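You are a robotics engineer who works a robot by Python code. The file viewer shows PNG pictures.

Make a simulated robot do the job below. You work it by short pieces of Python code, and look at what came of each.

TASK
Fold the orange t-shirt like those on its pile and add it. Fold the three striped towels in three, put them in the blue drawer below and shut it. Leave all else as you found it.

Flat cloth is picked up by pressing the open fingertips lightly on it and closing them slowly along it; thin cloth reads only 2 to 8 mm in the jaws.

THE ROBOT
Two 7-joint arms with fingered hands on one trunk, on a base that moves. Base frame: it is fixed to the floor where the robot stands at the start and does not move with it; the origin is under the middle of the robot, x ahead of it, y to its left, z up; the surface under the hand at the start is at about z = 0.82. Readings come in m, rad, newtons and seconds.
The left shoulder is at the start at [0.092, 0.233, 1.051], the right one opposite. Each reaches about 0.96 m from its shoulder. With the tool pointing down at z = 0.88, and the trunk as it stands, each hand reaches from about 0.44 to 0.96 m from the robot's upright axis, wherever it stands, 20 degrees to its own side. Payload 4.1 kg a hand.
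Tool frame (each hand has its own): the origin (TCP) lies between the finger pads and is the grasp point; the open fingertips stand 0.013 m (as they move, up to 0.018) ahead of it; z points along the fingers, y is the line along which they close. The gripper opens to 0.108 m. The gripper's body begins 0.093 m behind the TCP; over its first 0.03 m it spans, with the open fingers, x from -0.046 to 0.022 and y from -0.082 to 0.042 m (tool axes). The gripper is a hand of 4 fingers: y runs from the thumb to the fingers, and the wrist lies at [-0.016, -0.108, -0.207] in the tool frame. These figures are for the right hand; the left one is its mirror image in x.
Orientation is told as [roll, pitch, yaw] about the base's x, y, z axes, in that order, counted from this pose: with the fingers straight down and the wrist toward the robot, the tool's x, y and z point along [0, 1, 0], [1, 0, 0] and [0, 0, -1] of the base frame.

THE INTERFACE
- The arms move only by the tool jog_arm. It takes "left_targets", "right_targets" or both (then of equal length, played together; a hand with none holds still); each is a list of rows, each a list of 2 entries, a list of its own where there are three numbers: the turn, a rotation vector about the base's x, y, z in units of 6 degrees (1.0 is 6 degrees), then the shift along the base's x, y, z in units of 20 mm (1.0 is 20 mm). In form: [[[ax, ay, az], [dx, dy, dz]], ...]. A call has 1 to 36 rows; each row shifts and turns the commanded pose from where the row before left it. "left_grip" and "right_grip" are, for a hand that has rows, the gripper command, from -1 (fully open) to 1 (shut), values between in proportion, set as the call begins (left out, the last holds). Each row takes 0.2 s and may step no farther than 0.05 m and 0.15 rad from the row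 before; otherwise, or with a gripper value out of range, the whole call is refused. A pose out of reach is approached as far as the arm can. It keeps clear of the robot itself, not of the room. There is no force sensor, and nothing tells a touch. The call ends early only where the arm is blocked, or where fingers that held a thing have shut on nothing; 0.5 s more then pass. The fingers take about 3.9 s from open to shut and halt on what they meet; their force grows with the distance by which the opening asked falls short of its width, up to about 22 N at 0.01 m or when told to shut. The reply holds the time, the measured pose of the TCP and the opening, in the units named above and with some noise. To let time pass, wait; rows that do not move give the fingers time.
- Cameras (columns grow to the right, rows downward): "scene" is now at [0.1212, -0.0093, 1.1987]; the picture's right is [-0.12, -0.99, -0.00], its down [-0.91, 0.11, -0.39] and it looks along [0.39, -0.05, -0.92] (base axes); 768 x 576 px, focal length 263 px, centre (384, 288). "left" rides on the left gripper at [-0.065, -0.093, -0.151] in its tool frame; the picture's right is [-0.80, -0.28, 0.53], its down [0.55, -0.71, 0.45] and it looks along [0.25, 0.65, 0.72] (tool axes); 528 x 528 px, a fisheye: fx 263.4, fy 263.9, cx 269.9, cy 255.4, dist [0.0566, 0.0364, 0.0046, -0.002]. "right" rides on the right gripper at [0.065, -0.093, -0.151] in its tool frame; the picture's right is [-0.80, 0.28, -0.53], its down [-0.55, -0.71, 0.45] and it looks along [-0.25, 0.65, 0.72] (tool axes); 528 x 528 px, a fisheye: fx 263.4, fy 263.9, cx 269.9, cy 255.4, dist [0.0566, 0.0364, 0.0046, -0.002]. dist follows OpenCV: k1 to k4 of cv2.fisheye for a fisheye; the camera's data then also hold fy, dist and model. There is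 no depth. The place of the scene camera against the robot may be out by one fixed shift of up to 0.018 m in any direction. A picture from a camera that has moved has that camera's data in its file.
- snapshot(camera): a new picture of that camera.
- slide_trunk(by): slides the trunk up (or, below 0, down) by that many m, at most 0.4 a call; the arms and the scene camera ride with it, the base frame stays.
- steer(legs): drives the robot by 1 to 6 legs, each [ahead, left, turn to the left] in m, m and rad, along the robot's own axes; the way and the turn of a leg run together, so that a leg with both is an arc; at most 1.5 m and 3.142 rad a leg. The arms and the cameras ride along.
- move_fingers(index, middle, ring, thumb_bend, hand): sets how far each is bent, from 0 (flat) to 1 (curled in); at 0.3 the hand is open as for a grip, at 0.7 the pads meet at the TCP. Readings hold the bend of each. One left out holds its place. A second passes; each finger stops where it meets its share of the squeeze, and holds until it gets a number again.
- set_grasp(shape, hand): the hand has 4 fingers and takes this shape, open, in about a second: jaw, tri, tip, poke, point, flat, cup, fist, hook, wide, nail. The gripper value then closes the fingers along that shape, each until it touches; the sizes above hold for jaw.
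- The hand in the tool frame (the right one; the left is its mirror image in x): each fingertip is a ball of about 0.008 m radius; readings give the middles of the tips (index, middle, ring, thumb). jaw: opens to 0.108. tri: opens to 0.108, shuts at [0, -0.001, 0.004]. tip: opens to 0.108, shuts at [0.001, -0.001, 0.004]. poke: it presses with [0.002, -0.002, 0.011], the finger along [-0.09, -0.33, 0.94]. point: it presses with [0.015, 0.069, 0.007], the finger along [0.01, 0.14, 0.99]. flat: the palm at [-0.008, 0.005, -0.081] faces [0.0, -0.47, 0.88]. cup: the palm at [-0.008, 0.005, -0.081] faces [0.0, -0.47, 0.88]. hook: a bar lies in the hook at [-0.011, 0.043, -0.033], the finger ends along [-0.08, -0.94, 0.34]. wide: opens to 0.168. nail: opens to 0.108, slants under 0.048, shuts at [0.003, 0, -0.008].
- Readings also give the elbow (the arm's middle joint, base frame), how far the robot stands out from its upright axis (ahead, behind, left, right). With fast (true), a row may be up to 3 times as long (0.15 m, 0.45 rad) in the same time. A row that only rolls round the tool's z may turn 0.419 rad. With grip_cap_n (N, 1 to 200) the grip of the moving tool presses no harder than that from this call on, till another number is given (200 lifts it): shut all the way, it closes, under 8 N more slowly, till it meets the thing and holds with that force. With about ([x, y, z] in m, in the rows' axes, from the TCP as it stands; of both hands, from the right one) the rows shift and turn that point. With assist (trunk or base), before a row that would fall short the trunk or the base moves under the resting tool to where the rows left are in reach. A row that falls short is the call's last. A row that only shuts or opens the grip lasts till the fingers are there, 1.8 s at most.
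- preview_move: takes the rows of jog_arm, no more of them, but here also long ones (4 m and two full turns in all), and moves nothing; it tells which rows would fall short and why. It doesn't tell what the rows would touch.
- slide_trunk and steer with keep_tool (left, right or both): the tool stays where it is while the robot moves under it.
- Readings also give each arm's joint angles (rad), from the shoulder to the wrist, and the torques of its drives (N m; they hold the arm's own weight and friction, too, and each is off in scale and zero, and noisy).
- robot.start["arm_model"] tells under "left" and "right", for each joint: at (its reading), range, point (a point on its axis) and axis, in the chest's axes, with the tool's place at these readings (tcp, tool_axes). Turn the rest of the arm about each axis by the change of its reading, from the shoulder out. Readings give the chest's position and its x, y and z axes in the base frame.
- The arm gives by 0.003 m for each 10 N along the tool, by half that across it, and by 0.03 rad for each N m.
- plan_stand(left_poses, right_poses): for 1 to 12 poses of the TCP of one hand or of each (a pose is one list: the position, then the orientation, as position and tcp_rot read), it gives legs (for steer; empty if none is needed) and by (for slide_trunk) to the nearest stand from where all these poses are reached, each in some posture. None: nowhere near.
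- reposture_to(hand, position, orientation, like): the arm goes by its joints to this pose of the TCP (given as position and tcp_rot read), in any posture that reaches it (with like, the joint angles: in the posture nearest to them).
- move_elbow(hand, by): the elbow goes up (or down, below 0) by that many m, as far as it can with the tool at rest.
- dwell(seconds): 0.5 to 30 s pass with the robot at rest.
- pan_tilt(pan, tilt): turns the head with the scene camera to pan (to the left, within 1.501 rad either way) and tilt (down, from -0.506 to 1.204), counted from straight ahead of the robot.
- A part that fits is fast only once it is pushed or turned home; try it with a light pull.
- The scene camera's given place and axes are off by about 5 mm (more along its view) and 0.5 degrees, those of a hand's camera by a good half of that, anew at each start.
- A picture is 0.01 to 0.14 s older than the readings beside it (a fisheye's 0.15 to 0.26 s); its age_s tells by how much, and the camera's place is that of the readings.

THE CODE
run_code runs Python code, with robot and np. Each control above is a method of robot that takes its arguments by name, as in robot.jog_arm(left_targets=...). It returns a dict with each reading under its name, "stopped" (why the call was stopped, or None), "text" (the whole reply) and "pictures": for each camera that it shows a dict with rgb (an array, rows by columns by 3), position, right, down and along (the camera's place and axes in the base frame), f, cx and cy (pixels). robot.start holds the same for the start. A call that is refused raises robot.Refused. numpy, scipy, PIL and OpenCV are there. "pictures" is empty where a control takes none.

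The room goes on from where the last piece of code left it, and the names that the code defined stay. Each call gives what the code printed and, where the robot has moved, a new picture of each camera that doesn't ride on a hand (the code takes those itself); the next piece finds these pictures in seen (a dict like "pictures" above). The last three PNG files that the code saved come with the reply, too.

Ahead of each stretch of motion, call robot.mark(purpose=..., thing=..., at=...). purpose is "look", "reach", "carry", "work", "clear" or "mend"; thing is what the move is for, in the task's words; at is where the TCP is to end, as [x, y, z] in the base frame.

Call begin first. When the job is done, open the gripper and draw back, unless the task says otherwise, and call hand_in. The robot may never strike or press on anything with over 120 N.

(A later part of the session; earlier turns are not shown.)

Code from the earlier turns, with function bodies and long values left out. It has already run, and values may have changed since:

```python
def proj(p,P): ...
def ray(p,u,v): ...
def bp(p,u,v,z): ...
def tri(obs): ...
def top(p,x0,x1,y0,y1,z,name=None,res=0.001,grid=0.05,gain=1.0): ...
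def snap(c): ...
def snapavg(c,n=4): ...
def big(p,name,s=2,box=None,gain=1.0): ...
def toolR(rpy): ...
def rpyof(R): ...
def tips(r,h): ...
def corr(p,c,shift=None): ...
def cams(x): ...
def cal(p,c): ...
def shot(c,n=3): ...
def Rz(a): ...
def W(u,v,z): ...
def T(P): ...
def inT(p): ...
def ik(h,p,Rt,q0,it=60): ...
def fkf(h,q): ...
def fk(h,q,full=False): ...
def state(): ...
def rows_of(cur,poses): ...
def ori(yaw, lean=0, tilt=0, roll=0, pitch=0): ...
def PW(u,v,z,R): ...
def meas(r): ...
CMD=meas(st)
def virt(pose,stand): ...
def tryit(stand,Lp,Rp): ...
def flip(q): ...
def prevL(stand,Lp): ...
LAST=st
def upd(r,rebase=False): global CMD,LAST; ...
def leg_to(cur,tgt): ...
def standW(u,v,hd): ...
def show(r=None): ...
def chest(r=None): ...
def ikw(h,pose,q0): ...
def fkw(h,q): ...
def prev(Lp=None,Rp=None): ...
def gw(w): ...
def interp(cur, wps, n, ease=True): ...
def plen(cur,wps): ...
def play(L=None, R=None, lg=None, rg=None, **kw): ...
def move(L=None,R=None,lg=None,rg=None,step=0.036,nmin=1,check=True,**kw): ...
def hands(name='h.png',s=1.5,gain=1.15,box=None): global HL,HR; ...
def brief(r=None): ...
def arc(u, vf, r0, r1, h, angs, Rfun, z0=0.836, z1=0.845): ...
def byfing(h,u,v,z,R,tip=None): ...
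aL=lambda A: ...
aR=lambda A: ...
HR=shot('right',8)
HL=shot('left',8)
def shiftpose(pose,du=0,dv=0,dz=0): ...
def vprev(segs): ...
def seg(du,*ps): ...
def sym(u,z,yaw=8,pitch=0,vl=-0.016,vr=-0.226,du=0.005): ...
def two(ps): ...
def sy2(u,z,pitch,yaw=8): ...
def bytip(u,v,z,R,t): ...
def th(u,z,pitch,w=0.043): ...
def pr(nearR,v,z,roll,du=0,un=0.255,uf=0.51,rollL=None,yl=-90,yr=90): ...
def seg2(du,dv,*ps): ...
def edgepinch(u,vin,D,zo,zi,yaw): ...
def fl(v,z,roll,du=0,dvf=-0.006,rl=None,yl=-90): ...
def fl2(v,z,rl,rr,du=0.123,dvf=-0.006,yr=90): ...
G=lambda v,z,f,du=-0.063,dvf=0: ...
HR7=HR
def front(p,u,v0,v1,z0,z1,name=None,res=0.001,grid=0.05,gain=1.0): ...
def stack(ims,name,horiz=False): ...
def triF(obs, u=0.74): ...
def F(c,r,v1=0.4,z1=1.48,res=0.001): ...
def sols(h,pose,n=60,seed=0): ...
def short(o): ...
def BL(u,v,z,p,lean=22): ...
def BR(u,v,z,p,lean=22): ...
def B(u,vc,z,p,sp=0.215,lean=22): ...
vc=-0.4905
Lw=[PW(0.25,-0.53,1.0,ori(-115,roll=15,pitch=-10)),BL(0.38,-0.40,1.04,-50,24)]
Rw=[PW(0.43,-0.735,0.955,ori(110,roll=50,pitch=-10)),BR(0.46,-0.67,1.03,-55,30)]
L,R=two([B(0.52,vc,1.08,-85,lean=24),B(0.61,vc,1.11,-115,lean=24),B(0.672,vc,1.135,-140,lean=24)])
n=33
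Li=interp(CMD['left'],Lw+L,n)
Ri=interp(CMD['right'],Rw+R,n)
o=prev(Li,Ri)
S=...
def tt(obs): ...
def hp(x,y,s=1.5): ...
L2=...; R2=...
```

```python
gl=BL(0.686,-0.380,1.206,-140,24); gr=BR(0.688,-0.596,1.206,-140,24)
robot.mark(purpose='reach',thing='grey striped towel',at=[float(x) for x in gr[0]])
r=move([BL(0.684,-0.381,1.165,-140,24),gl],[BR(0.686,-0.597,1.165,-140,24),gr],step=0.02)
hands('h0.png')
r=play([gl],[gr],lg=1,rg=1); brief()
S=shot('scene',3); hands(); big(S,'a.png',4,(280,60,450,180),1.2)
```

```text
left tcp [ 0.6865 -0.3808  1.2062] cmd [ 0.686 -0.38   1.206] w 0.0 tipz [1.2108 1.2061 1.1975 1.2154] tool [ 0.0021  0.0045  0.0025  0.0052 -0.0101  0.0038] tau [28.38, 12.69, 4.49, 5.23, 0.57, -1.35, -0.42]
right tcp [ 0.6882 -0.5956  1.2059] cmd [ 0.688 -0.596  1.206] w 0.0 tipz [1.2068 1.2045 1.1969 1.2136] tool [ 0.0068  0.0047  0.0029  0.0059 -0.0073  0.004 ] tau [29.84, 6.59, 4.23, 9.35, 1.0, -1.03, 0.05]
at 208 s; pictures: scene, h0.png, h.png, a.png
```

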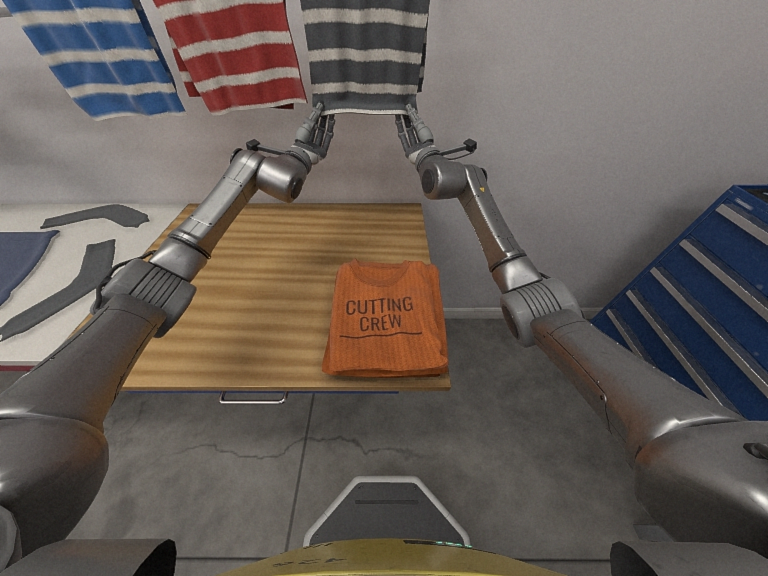

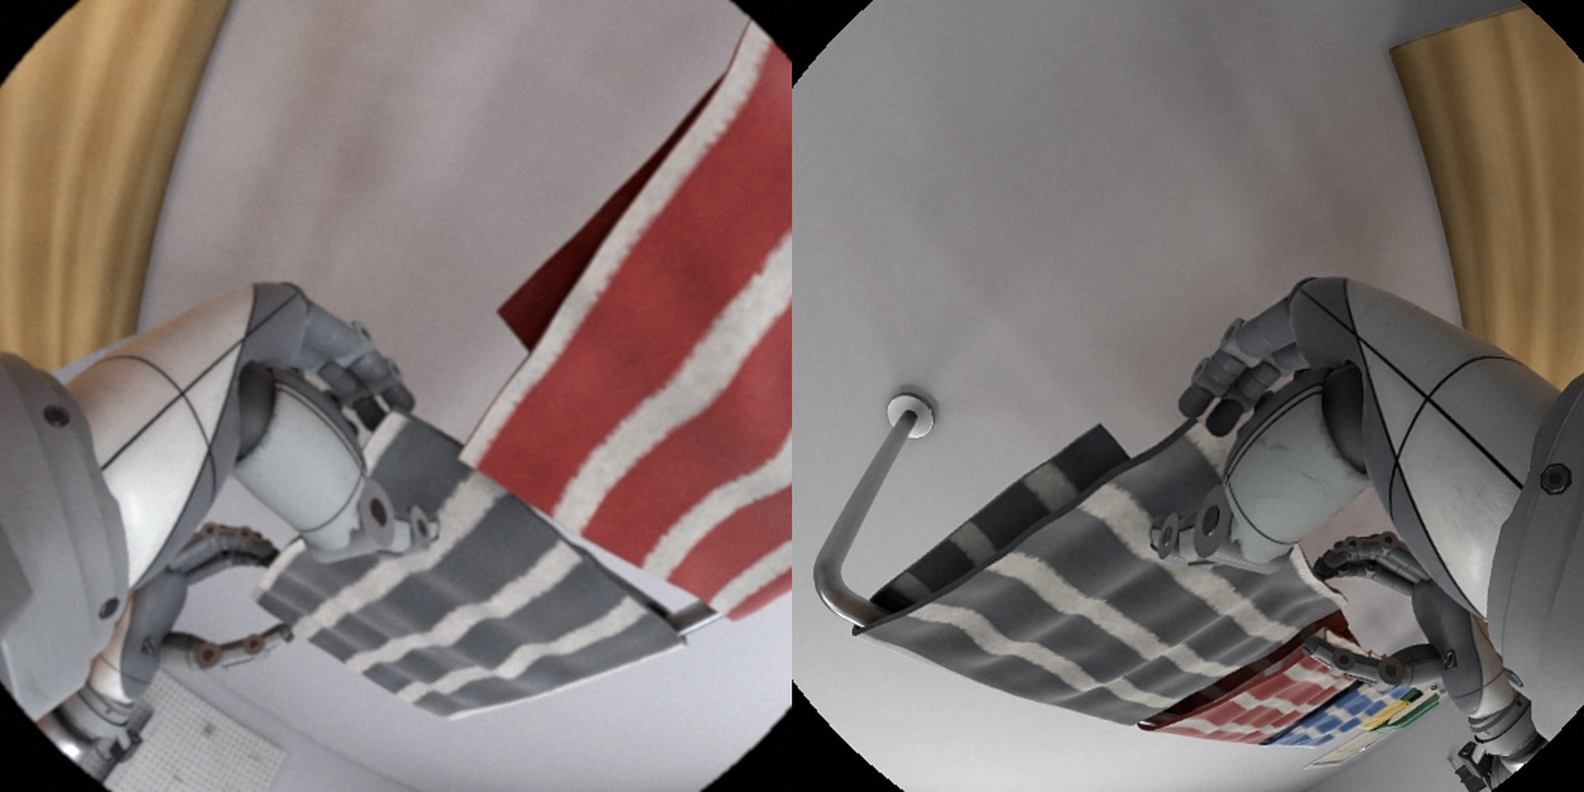

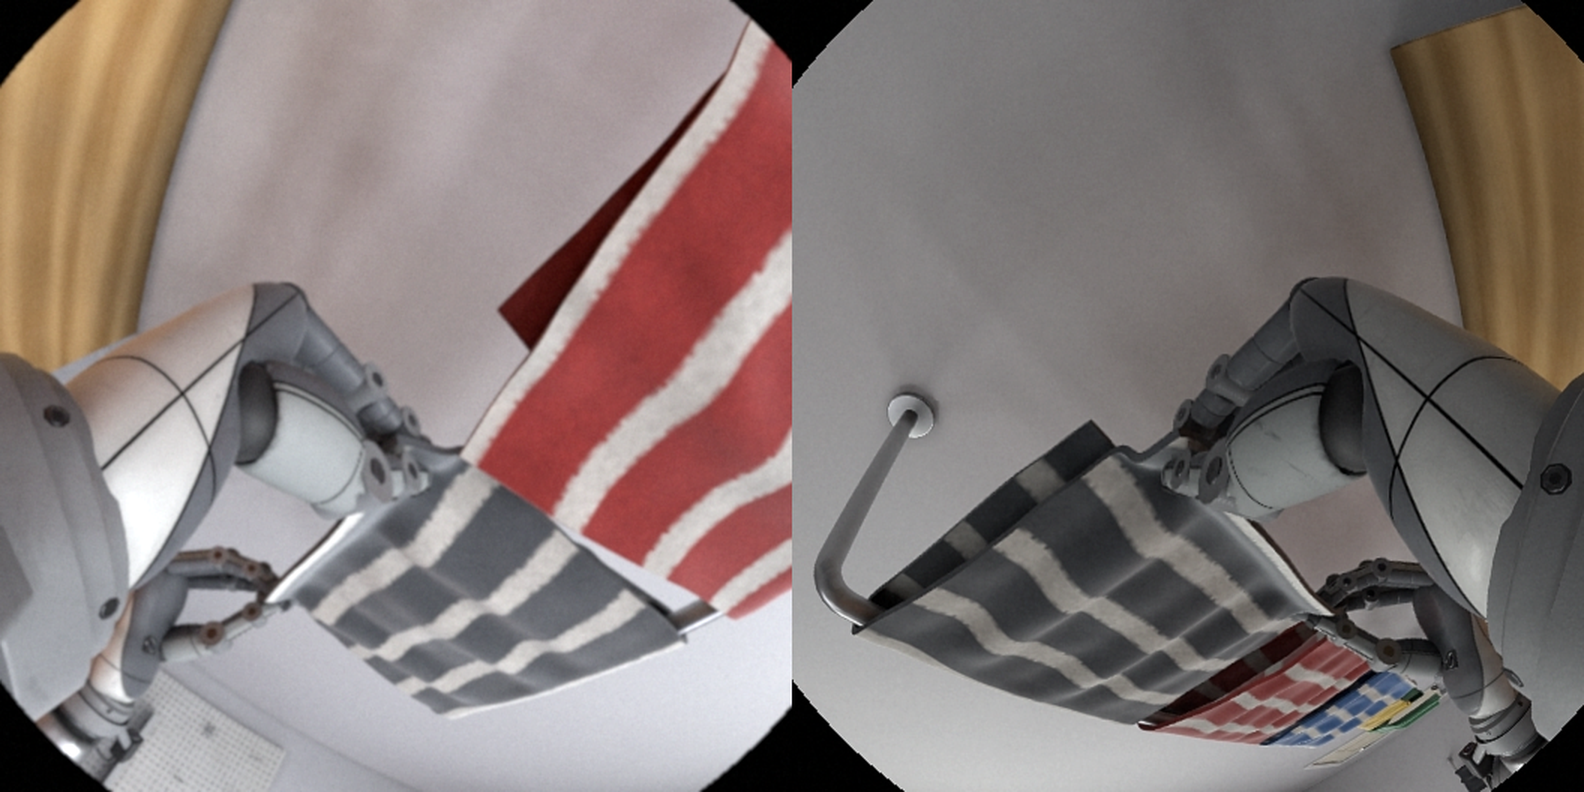

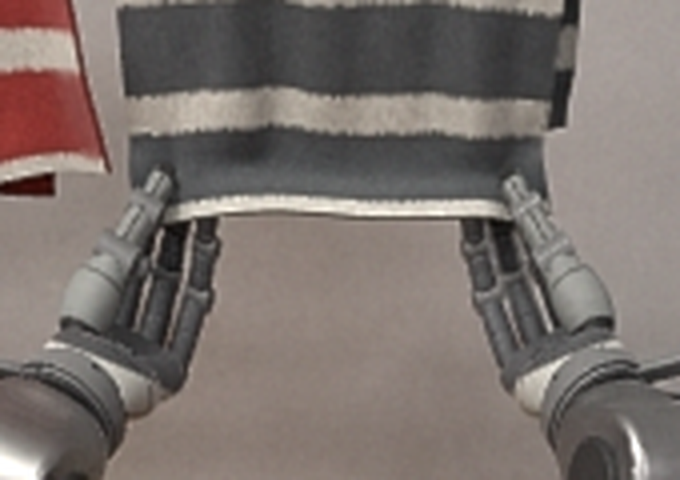

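```python
vc=-0.488; SP=0.217
L,R=two([B(u,vc,z,p,SP,24) for u,z,p in [(0.65,1.235,-134),(0.58,1.29,-120),(0.49,1.36,-100),(0.40,1.40,-84),(0.33,1.41,-72)]])
robot.mark(purpose='carry',thing='grey striped towel',at=[float(x) for x in R[-1][0]])
r=move(L,R,step=0.028); show()
S=shot('scene',1); hands()
```

```text
t 211.9 base [-0.23  -0.543] -0.0 chest z 1.2114
left tcp [ 0.3308 -0.3804  1.41  ] cmd [ 0.33   -0.3795  1.41  ] rpy [  24.4   72.  -179.5] w 0.0 bend [0.7, 0.7, 0.72, 0.7]
   tips [[0.3375, -0.3741, 1.4056], [0.3319, -0.3889, 1.4071], [0.3202, -0.405, 1.4133], [0.3373, -0.3817, 1.4185]] 
   q [1.614, 1.101, -0.499, 1.723, -1.473, 1.817, 0.71] tau [19.51, 5.96, 3.48, -1.21, 0.11, -0.59, -0.27]
right tcp [ 0.3303 -0.5965  1.4099] cmd [ 0.33   -0.5965  1.41  ] rpy [-24.1  72.3 179.8] w 0.0 bend [0.7, 0.7, 0.71, 0.7]
   tips [[0.3358, -0.602, 1.4015], [0.3312, -0.5875, 1.4051], [0.3203, -0.571, 1.4129], [0.3352, -0.5966, 1.4149]] 
   q [1.716, 0.806, -0.513, 1.686, -1.639, 1.888, 0.892] tau [22.5, 6.71, 7.69, -1.6, 0.17, -0.03, 0.07]
at 213 s; pictures: scene, h.png
```

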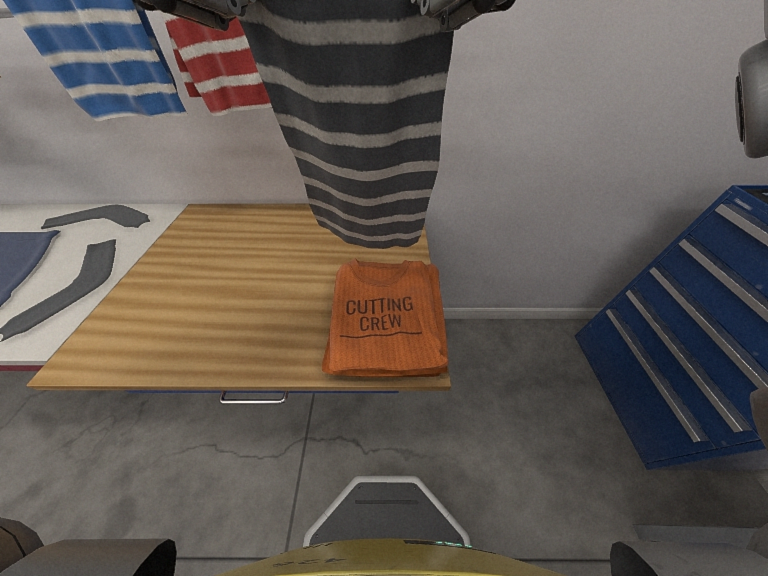

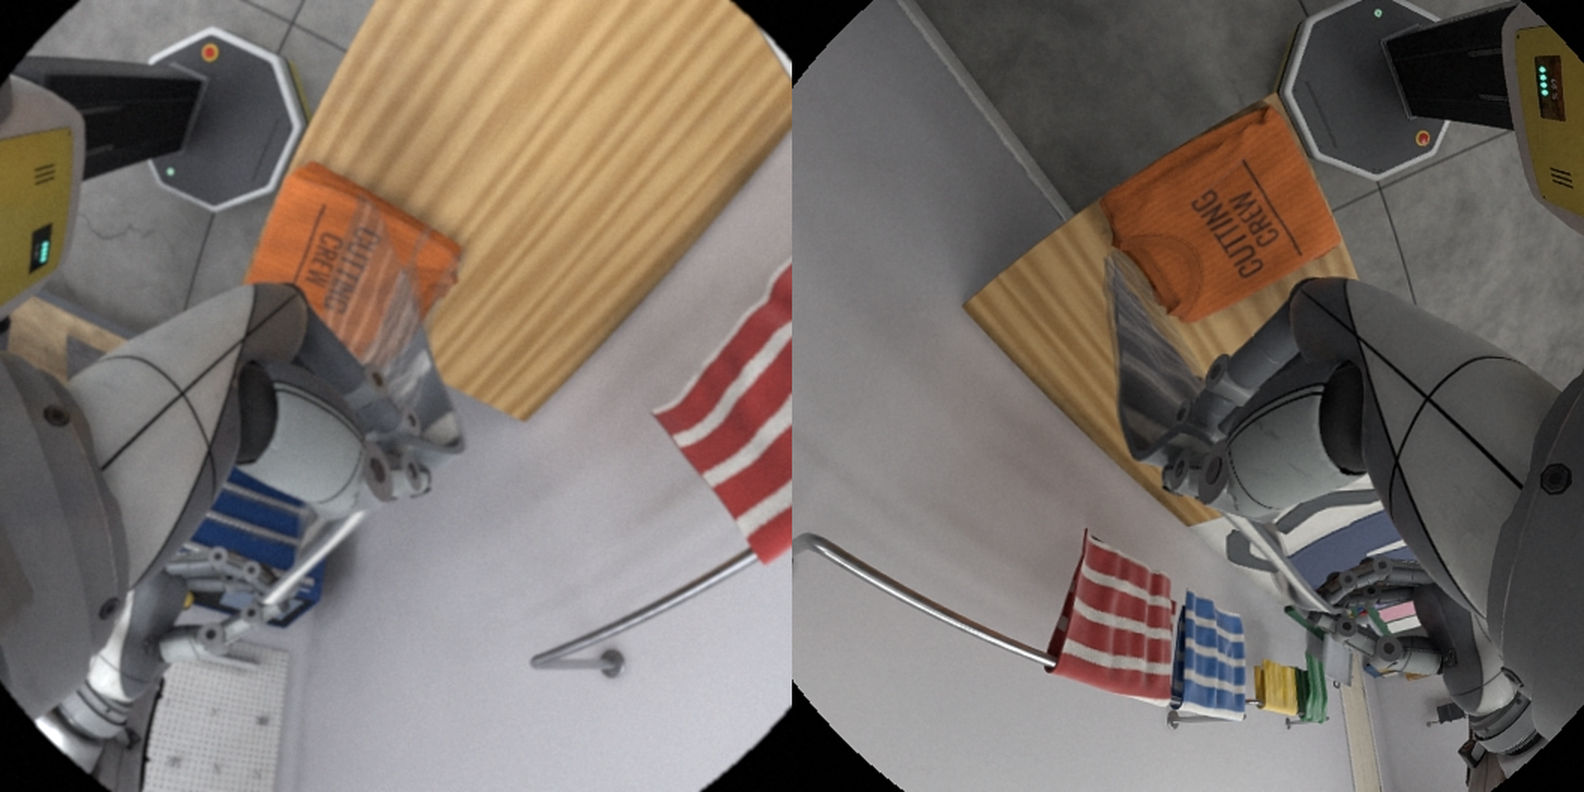

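```python
leg=leg_to(np.array(LAST['robot x, y, heading']),standW(-0.23,-0.222,0)); print(leg)
robot.mark(purpose='carry',thing='grey striped towel',at=[float(x) for x in W(0.33,-0.275,1.41)])
r=upd(robot.steer(legs=[[float(x) for x in leg]]),rebase=True); show()
```

```text
[-0.0003296975877086366, 0.3212616704187609, 0.0002969374434500516]
t 215.4 base [-0.231 -0.225] 0.1 chest z 1.2114
left tcp [ 0.3298 -0.0593  1.4107] cmd [ 0.3298 -0.0593  1.4107] rpy [  24.1   72.  -179.7] w 0.0 bend [0.7, 0.7, 0.72, 0.7]
   tips [[0.3365, -0.053, 1.4063], [0.3316, -0.0678, 1.407], [0.3192, -0.0839, 1.414], [0.3363, -0.0607, 1.4192]] 
   q [1.616, 1.101, -0.501, 1.721, -1.473, 1.817, 0.71] tau [19.24, 5.64, 3.15, -1.11, 0.06, -0.47, -0.23]
right tcp [ 0.3294 -0.2752  1.4105] cmd [ 0.3294 -0.2752  1.4105] rpy [-24.2  72.3 179.8] w 0.0 bend [0.7, 0.7, 0.71, 0.7]
   tips [[0.335, -0.2807, 1.4021], [0.3303, -0.2663, 1.4057], [0.3194, -0.2498, 1.4135], [0.3343, -0.2754, 1.4155]] 
   q [1.717, 0.806, -0.513, 1.686, -1.637, 1.887, 0.894] tau [22.39, 6.54, 7.15, -1.42, 0.16, -0.07, 0.07]
at 215 s; pictures: scene
```

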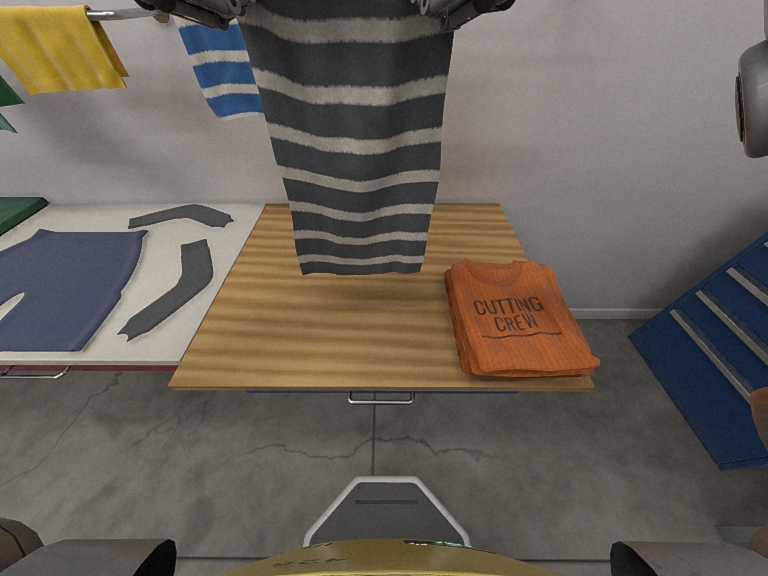

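```python
S=shot('scene',3); hands()
front(S,0.35,-0.38,0.04,0.9,1.45,'a.png',res=0.0006,gain=1.3)
```

```text
at 219 s; pictures: h.png, a.png
```

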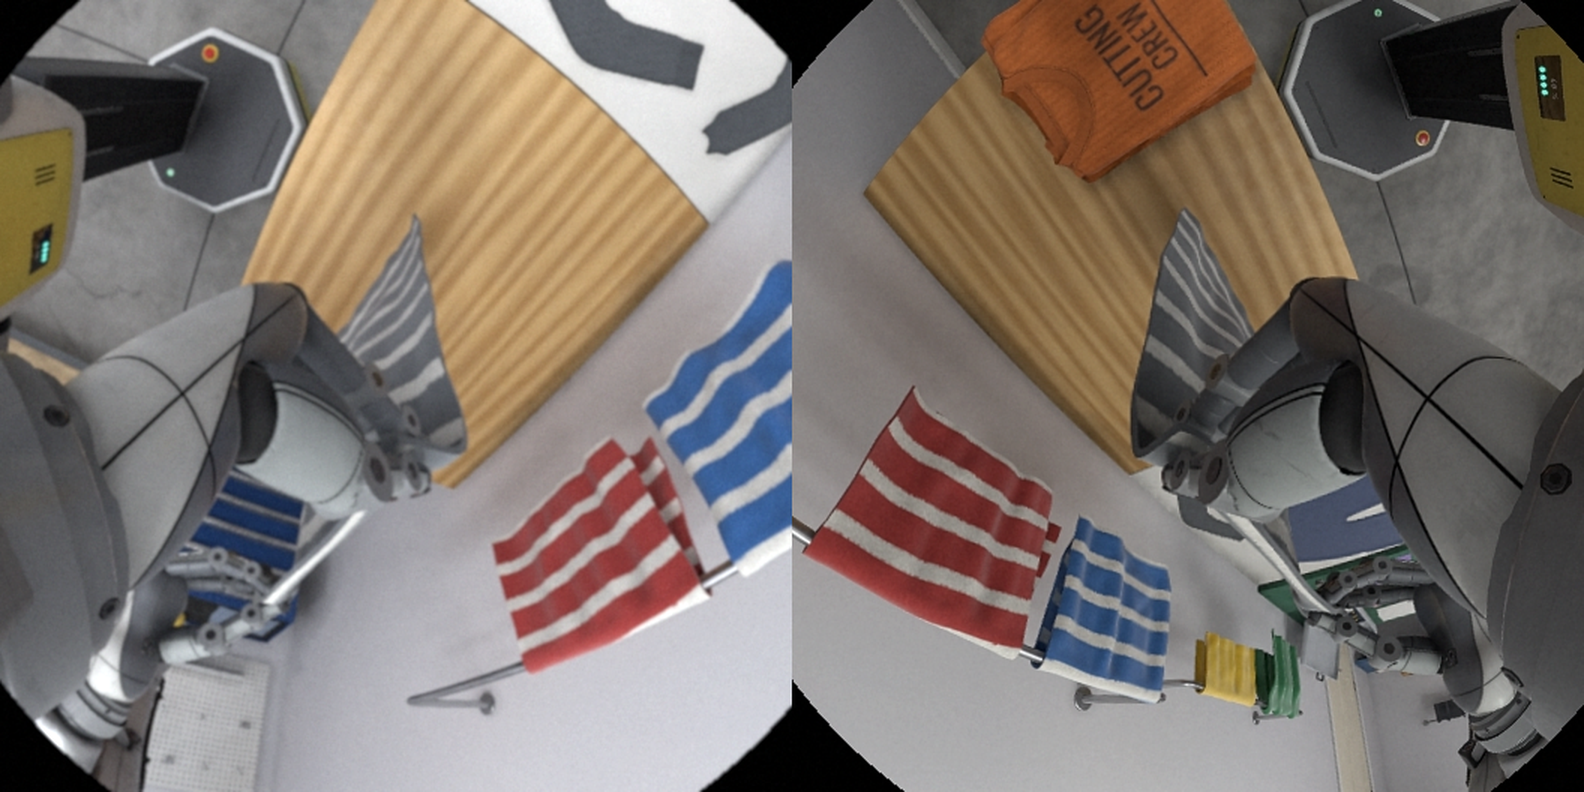

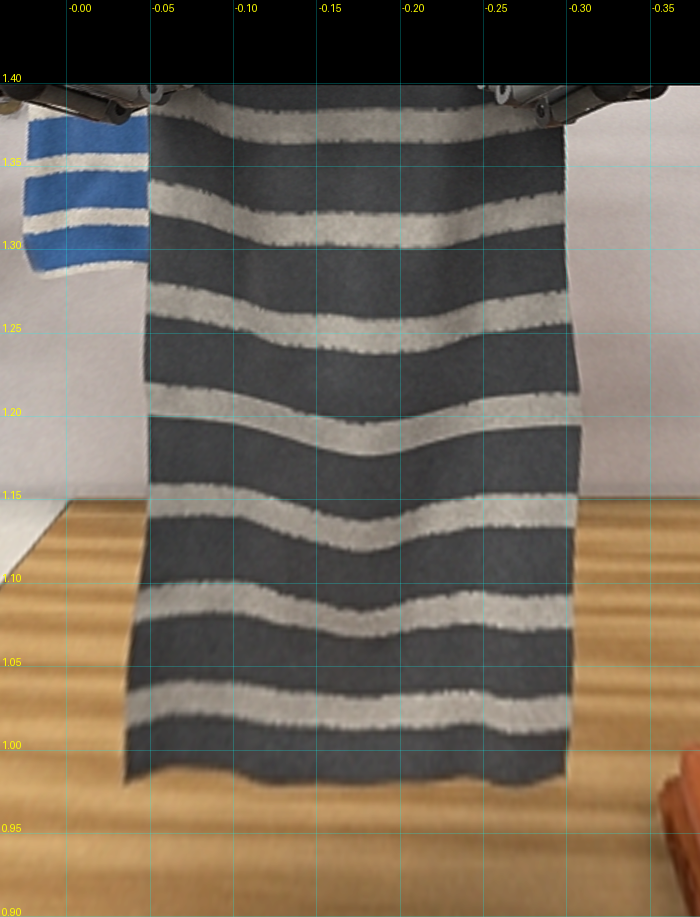

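```python
vc=-0.205; UF=0.54; D3=0.149
def Z(u,z,p): return B(u,vc,z,p,SP,24)
ph0=[Z(0.42,1.36,-64),Z(UF-0.03,1.295,-58),Z(UF-0.018,1.27,-56)]
ph1=[Z(UF-0.026,1.252,-55),Z(UF-0.05,1.232,-55),Z(UF-D3-0.018,1.118,-52)]
ph2=[Z(UF-D3-0.005,1.095,-51),Z(UF-0.018,0.972,-48)]
ph3=[Z(UF-0.03,0.955,-47),Z(UF-0.085,0.915,-46),Z(UF-D3+0.014,0.858,-45)]
print(prev(*two(ph0+ph1+ph2+ph3)))
robot.mark(purpose='work',thing='grey striped towel',at=[float(x) for x in ph1[-1][1][0]])
r=move(*two(ph0),step=0.024)
S=shot('scene',1); big(S,'a.png',3,(250,40,520,330),1.2)
r=move(*two(ph1),step=0.02); brief()
S=shot('scene',1); big(S,'b.png',3,(250,100,520,390),1.2); hands()
```

```text
every row is in reach
left tcp [ 0.3731 -0.0967  1.1178] cmd [ 0.373  -0.0965  1.118 ] w 0.0 tipz [1.1114 1.1137 1.1245 1.1236] tool [ 0.0021  0.0045  0.0032  0.0059 -0.0101  0.0038] tau [22.45, 12.2, 5.54, 1.34, 0.5, -0.2, -0.2]
right tcp [ 0.3744 -0.3136  1.1174] cmd [ 0.373  -0.3135  1.118 ] w 0.0 tipz [1.1076 1.1113 1.1236 1.1204] tool [ 0.0063  0.0049  0.0051  0.0067 -0.0062  0.0028] tau [24.58, 8.5, 10.04, 0.88, 0.71, 0.07, 0.12]
at 228 s; pictures: scene, a.png, b.png, h.png
```

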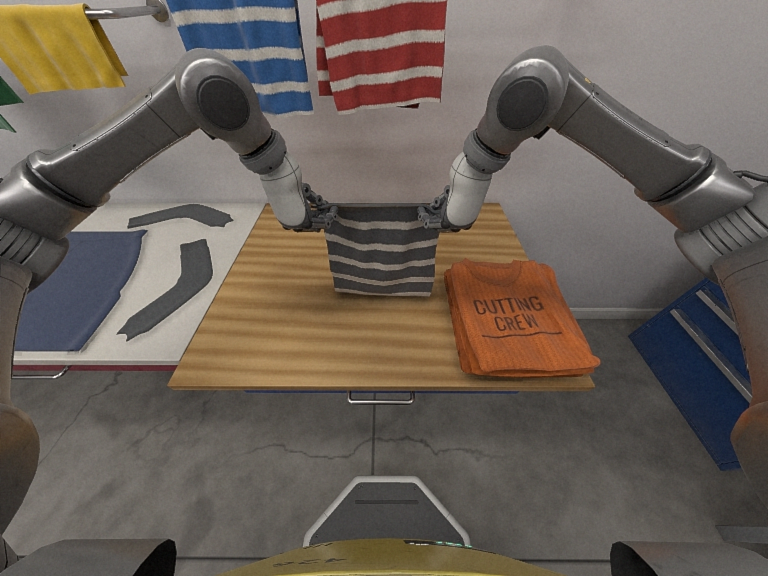

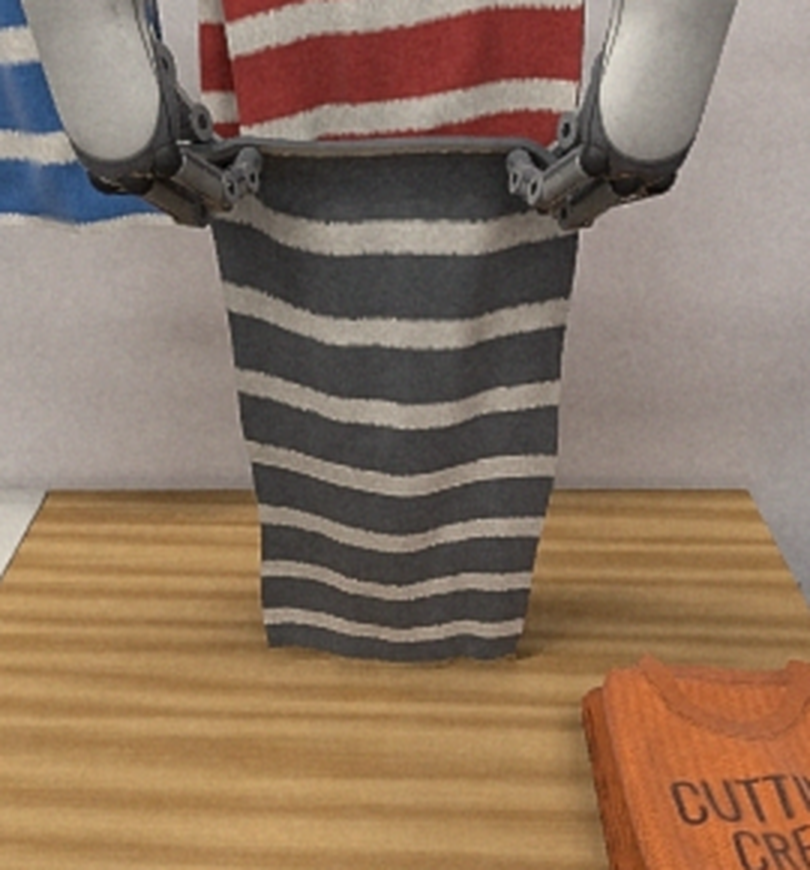

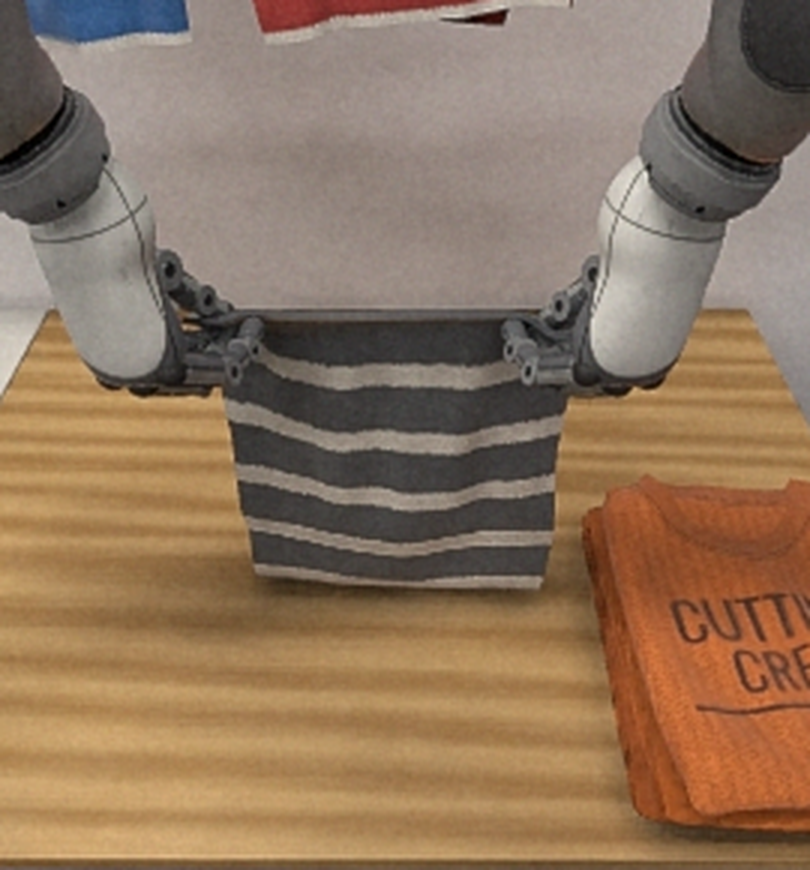

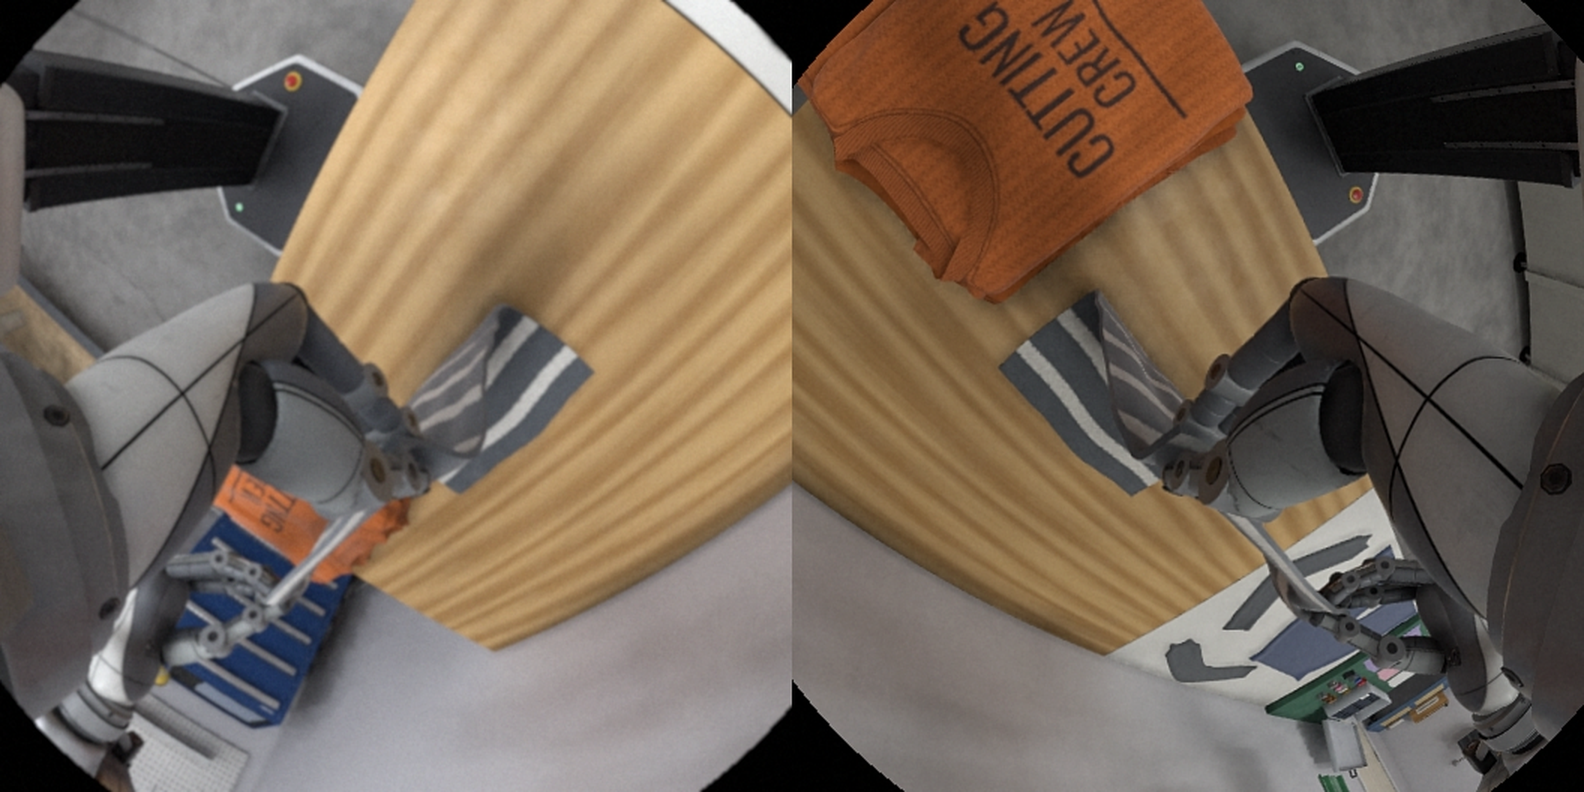

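```python
stack([top(inT(p),0.3,0.65,-0.42,0.0,0.823,None,res=0.0007,gain=1.3) for p in (HL,HR)],'a.png',True)
top(inT(S),0.3,0.65,-0.42,0.0,0.83,'b.png',res=0.0007,gain=1.3)
```

```text
at 228 s; pictures: a.png, b.png
```

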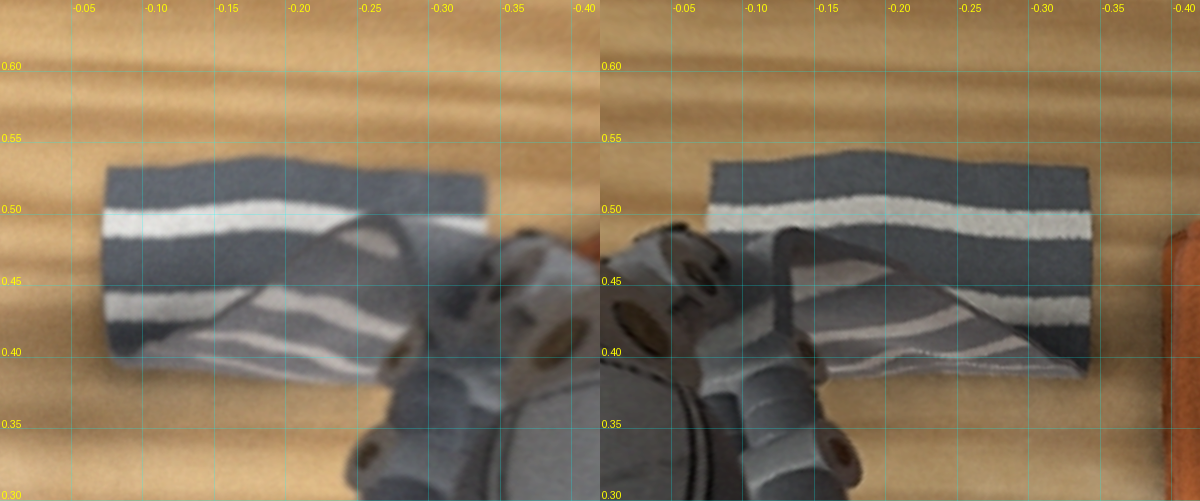

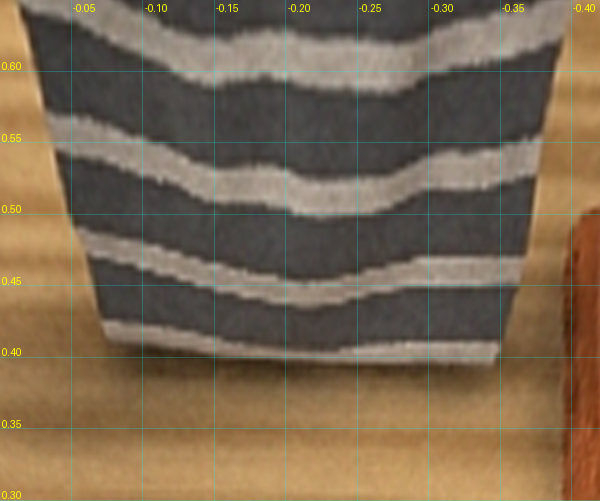

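```python
UF=0.535
ph2=[Z(UF-D3-0.002,1.095,-51),Z(UF-0.018,0.972,-48)]
r=move(*two(ph2),step=0.02); brief()
S=shot('scene',2); big(S,'b.png',4,(280,170,490,330),1.2); hands()
stack([top(inT(p),0.3,0.65,-0.42,0.0,0.83,None,res=0.0007,gain=1.3) for p in (HL,HR,S)],'a.png',True)
```

```text
left tcp [ 0.5173 -0.0966  0.9716] cmd [ 0.517  -0.0965  0.972 ] w 0.0 tipz [0.9649 0.9675 0.979  0.9768] tool [ 0.0021  0.0045  0.0032  0.0059 -0.0101  0.0038] tau [27.14, 13.99, 5.01, 2.23, 0.72, -0.29, -0.19]
right tcp [ 0.5176 -0.314   0.9719] cmd [ 0.517  -0.3135  0.972 ] w 0.0 tipz [0.962  0.9673 0.9787 0.9744] tool [ 0.0063  0.0049  0.004   0.0056 -0.0062  0.0028] tau [28.53, 9.55, 9.67, 3.03, 0.9, 0.1, 0.02]
at 231 s; pictures: scene, b.png, h.png, a.png
```

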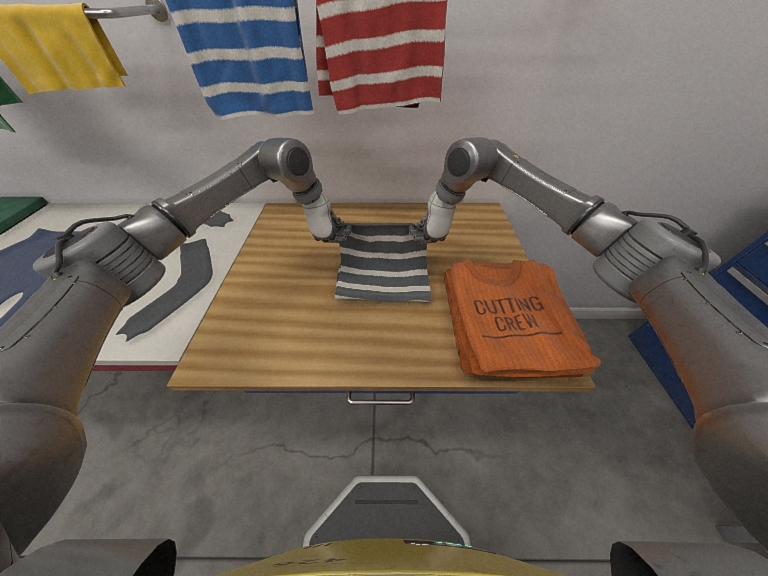

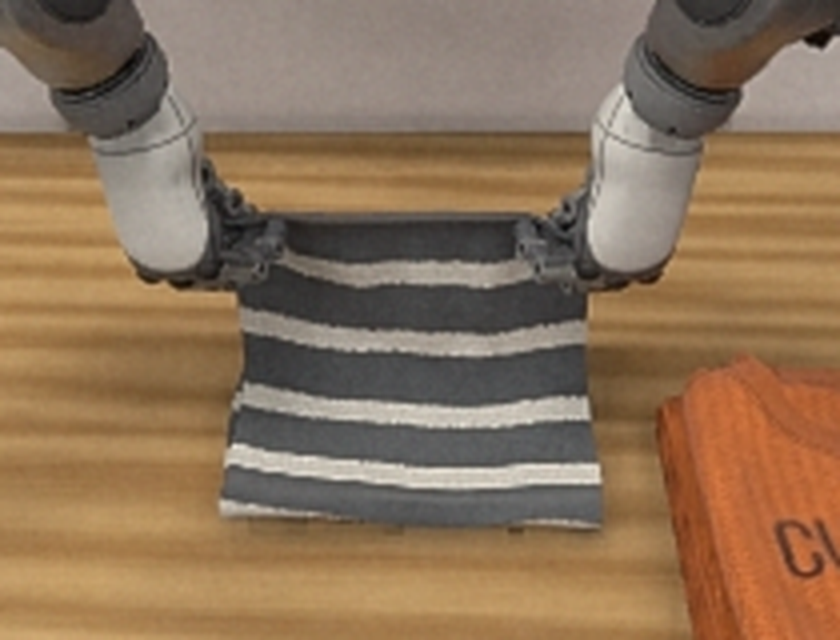

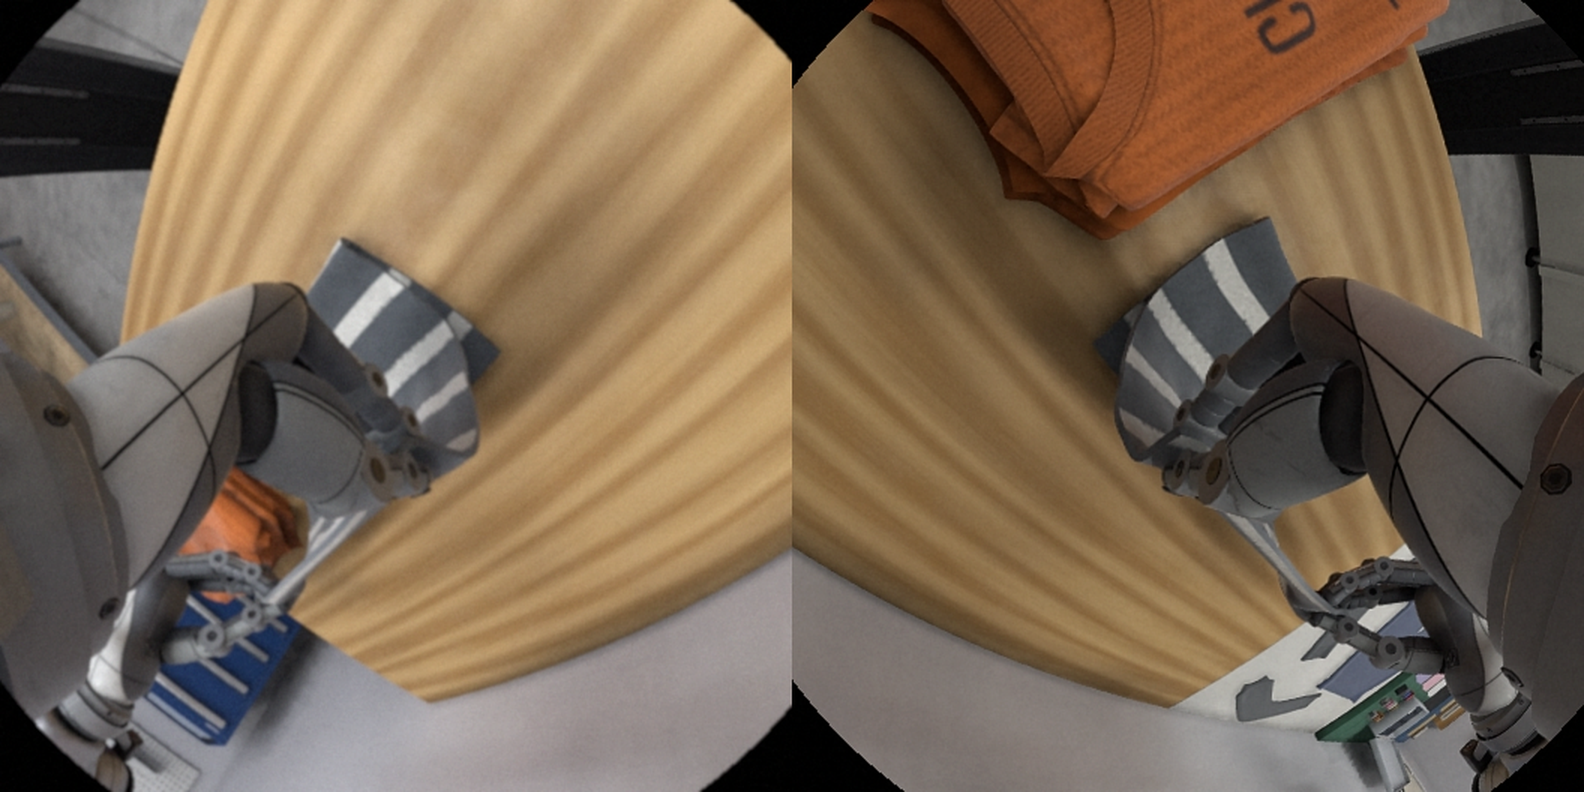

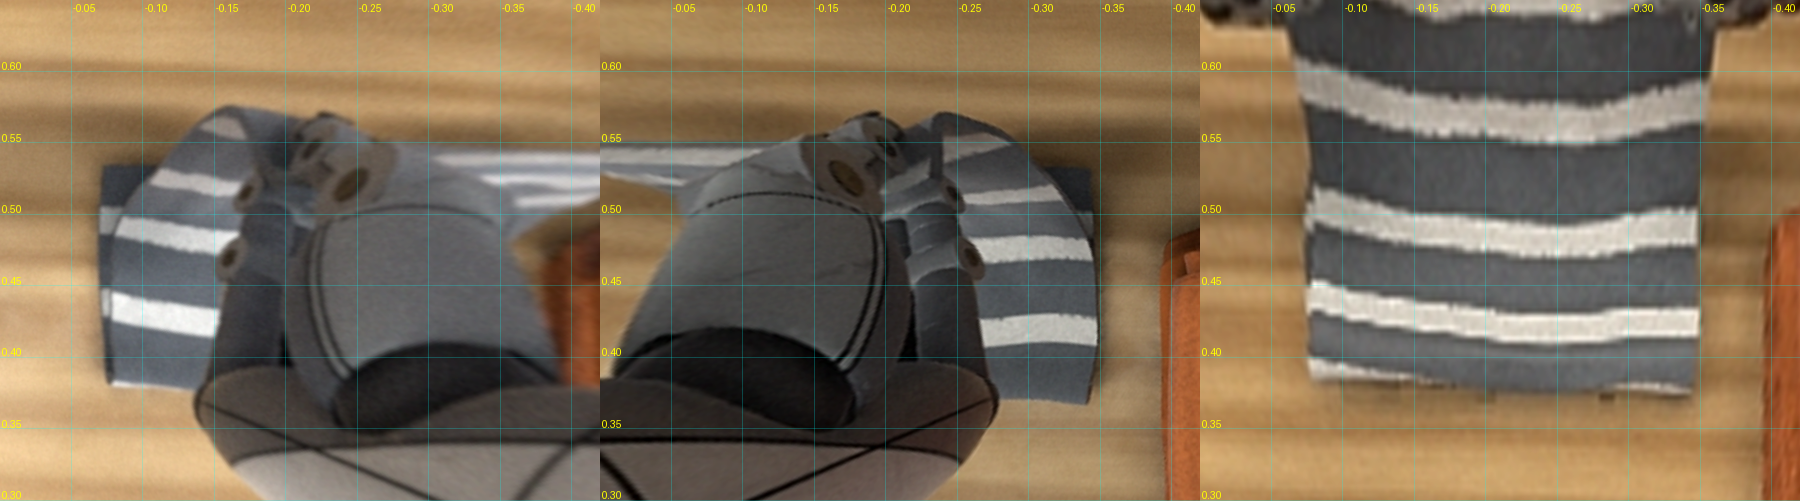

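```python
ph3=[Z(0.529,0.972,-48),Z(0.51,0.948,-47),Z(0.455,0.905,-46),Z(0.405,0.866,-45)]
r=move(*two(ph3),step=0.018); brief()
S=shot('scene',2); big(S,'b.png',4,(280,170,490,330),1.2); hands()
stack([top(inT(p),0.3,0.65,-0.42,0.0,0.83,None,res=0.0007,gain=1.3) for p in (HL,HR,S)],'a.png',True)
```

```text
left tcp [ 0.4057 -0.0968  0.8654] cmd [ 0.405  -0.0965  0.866 ] w 0.0 tipz [0.8585 0.8613 0.8731 0.87  ] tool [ 0.0021  0.0045  0.0032  0.0059 -0.0101  0.0038] tau [23.62, 12.36, 5.77, 2.69, 0.72, 0.15, -0.21]
right tcp [ 0.4063 -0.3145  0.865 ] cmd [ 0.405  -0.3135  0.866 ] w 0.0 tipz [0.855  0.8604 0.8722 0.8672] tool [ 0.0063  0.0049  0.004   0.0056 -0.0062  0.0028] tau [24.93, 8.33, 10.2, 3.41, 0.99, 0.34, 0.09]
at 233 s; pictures: scene, b.png, h.png, a.png
```

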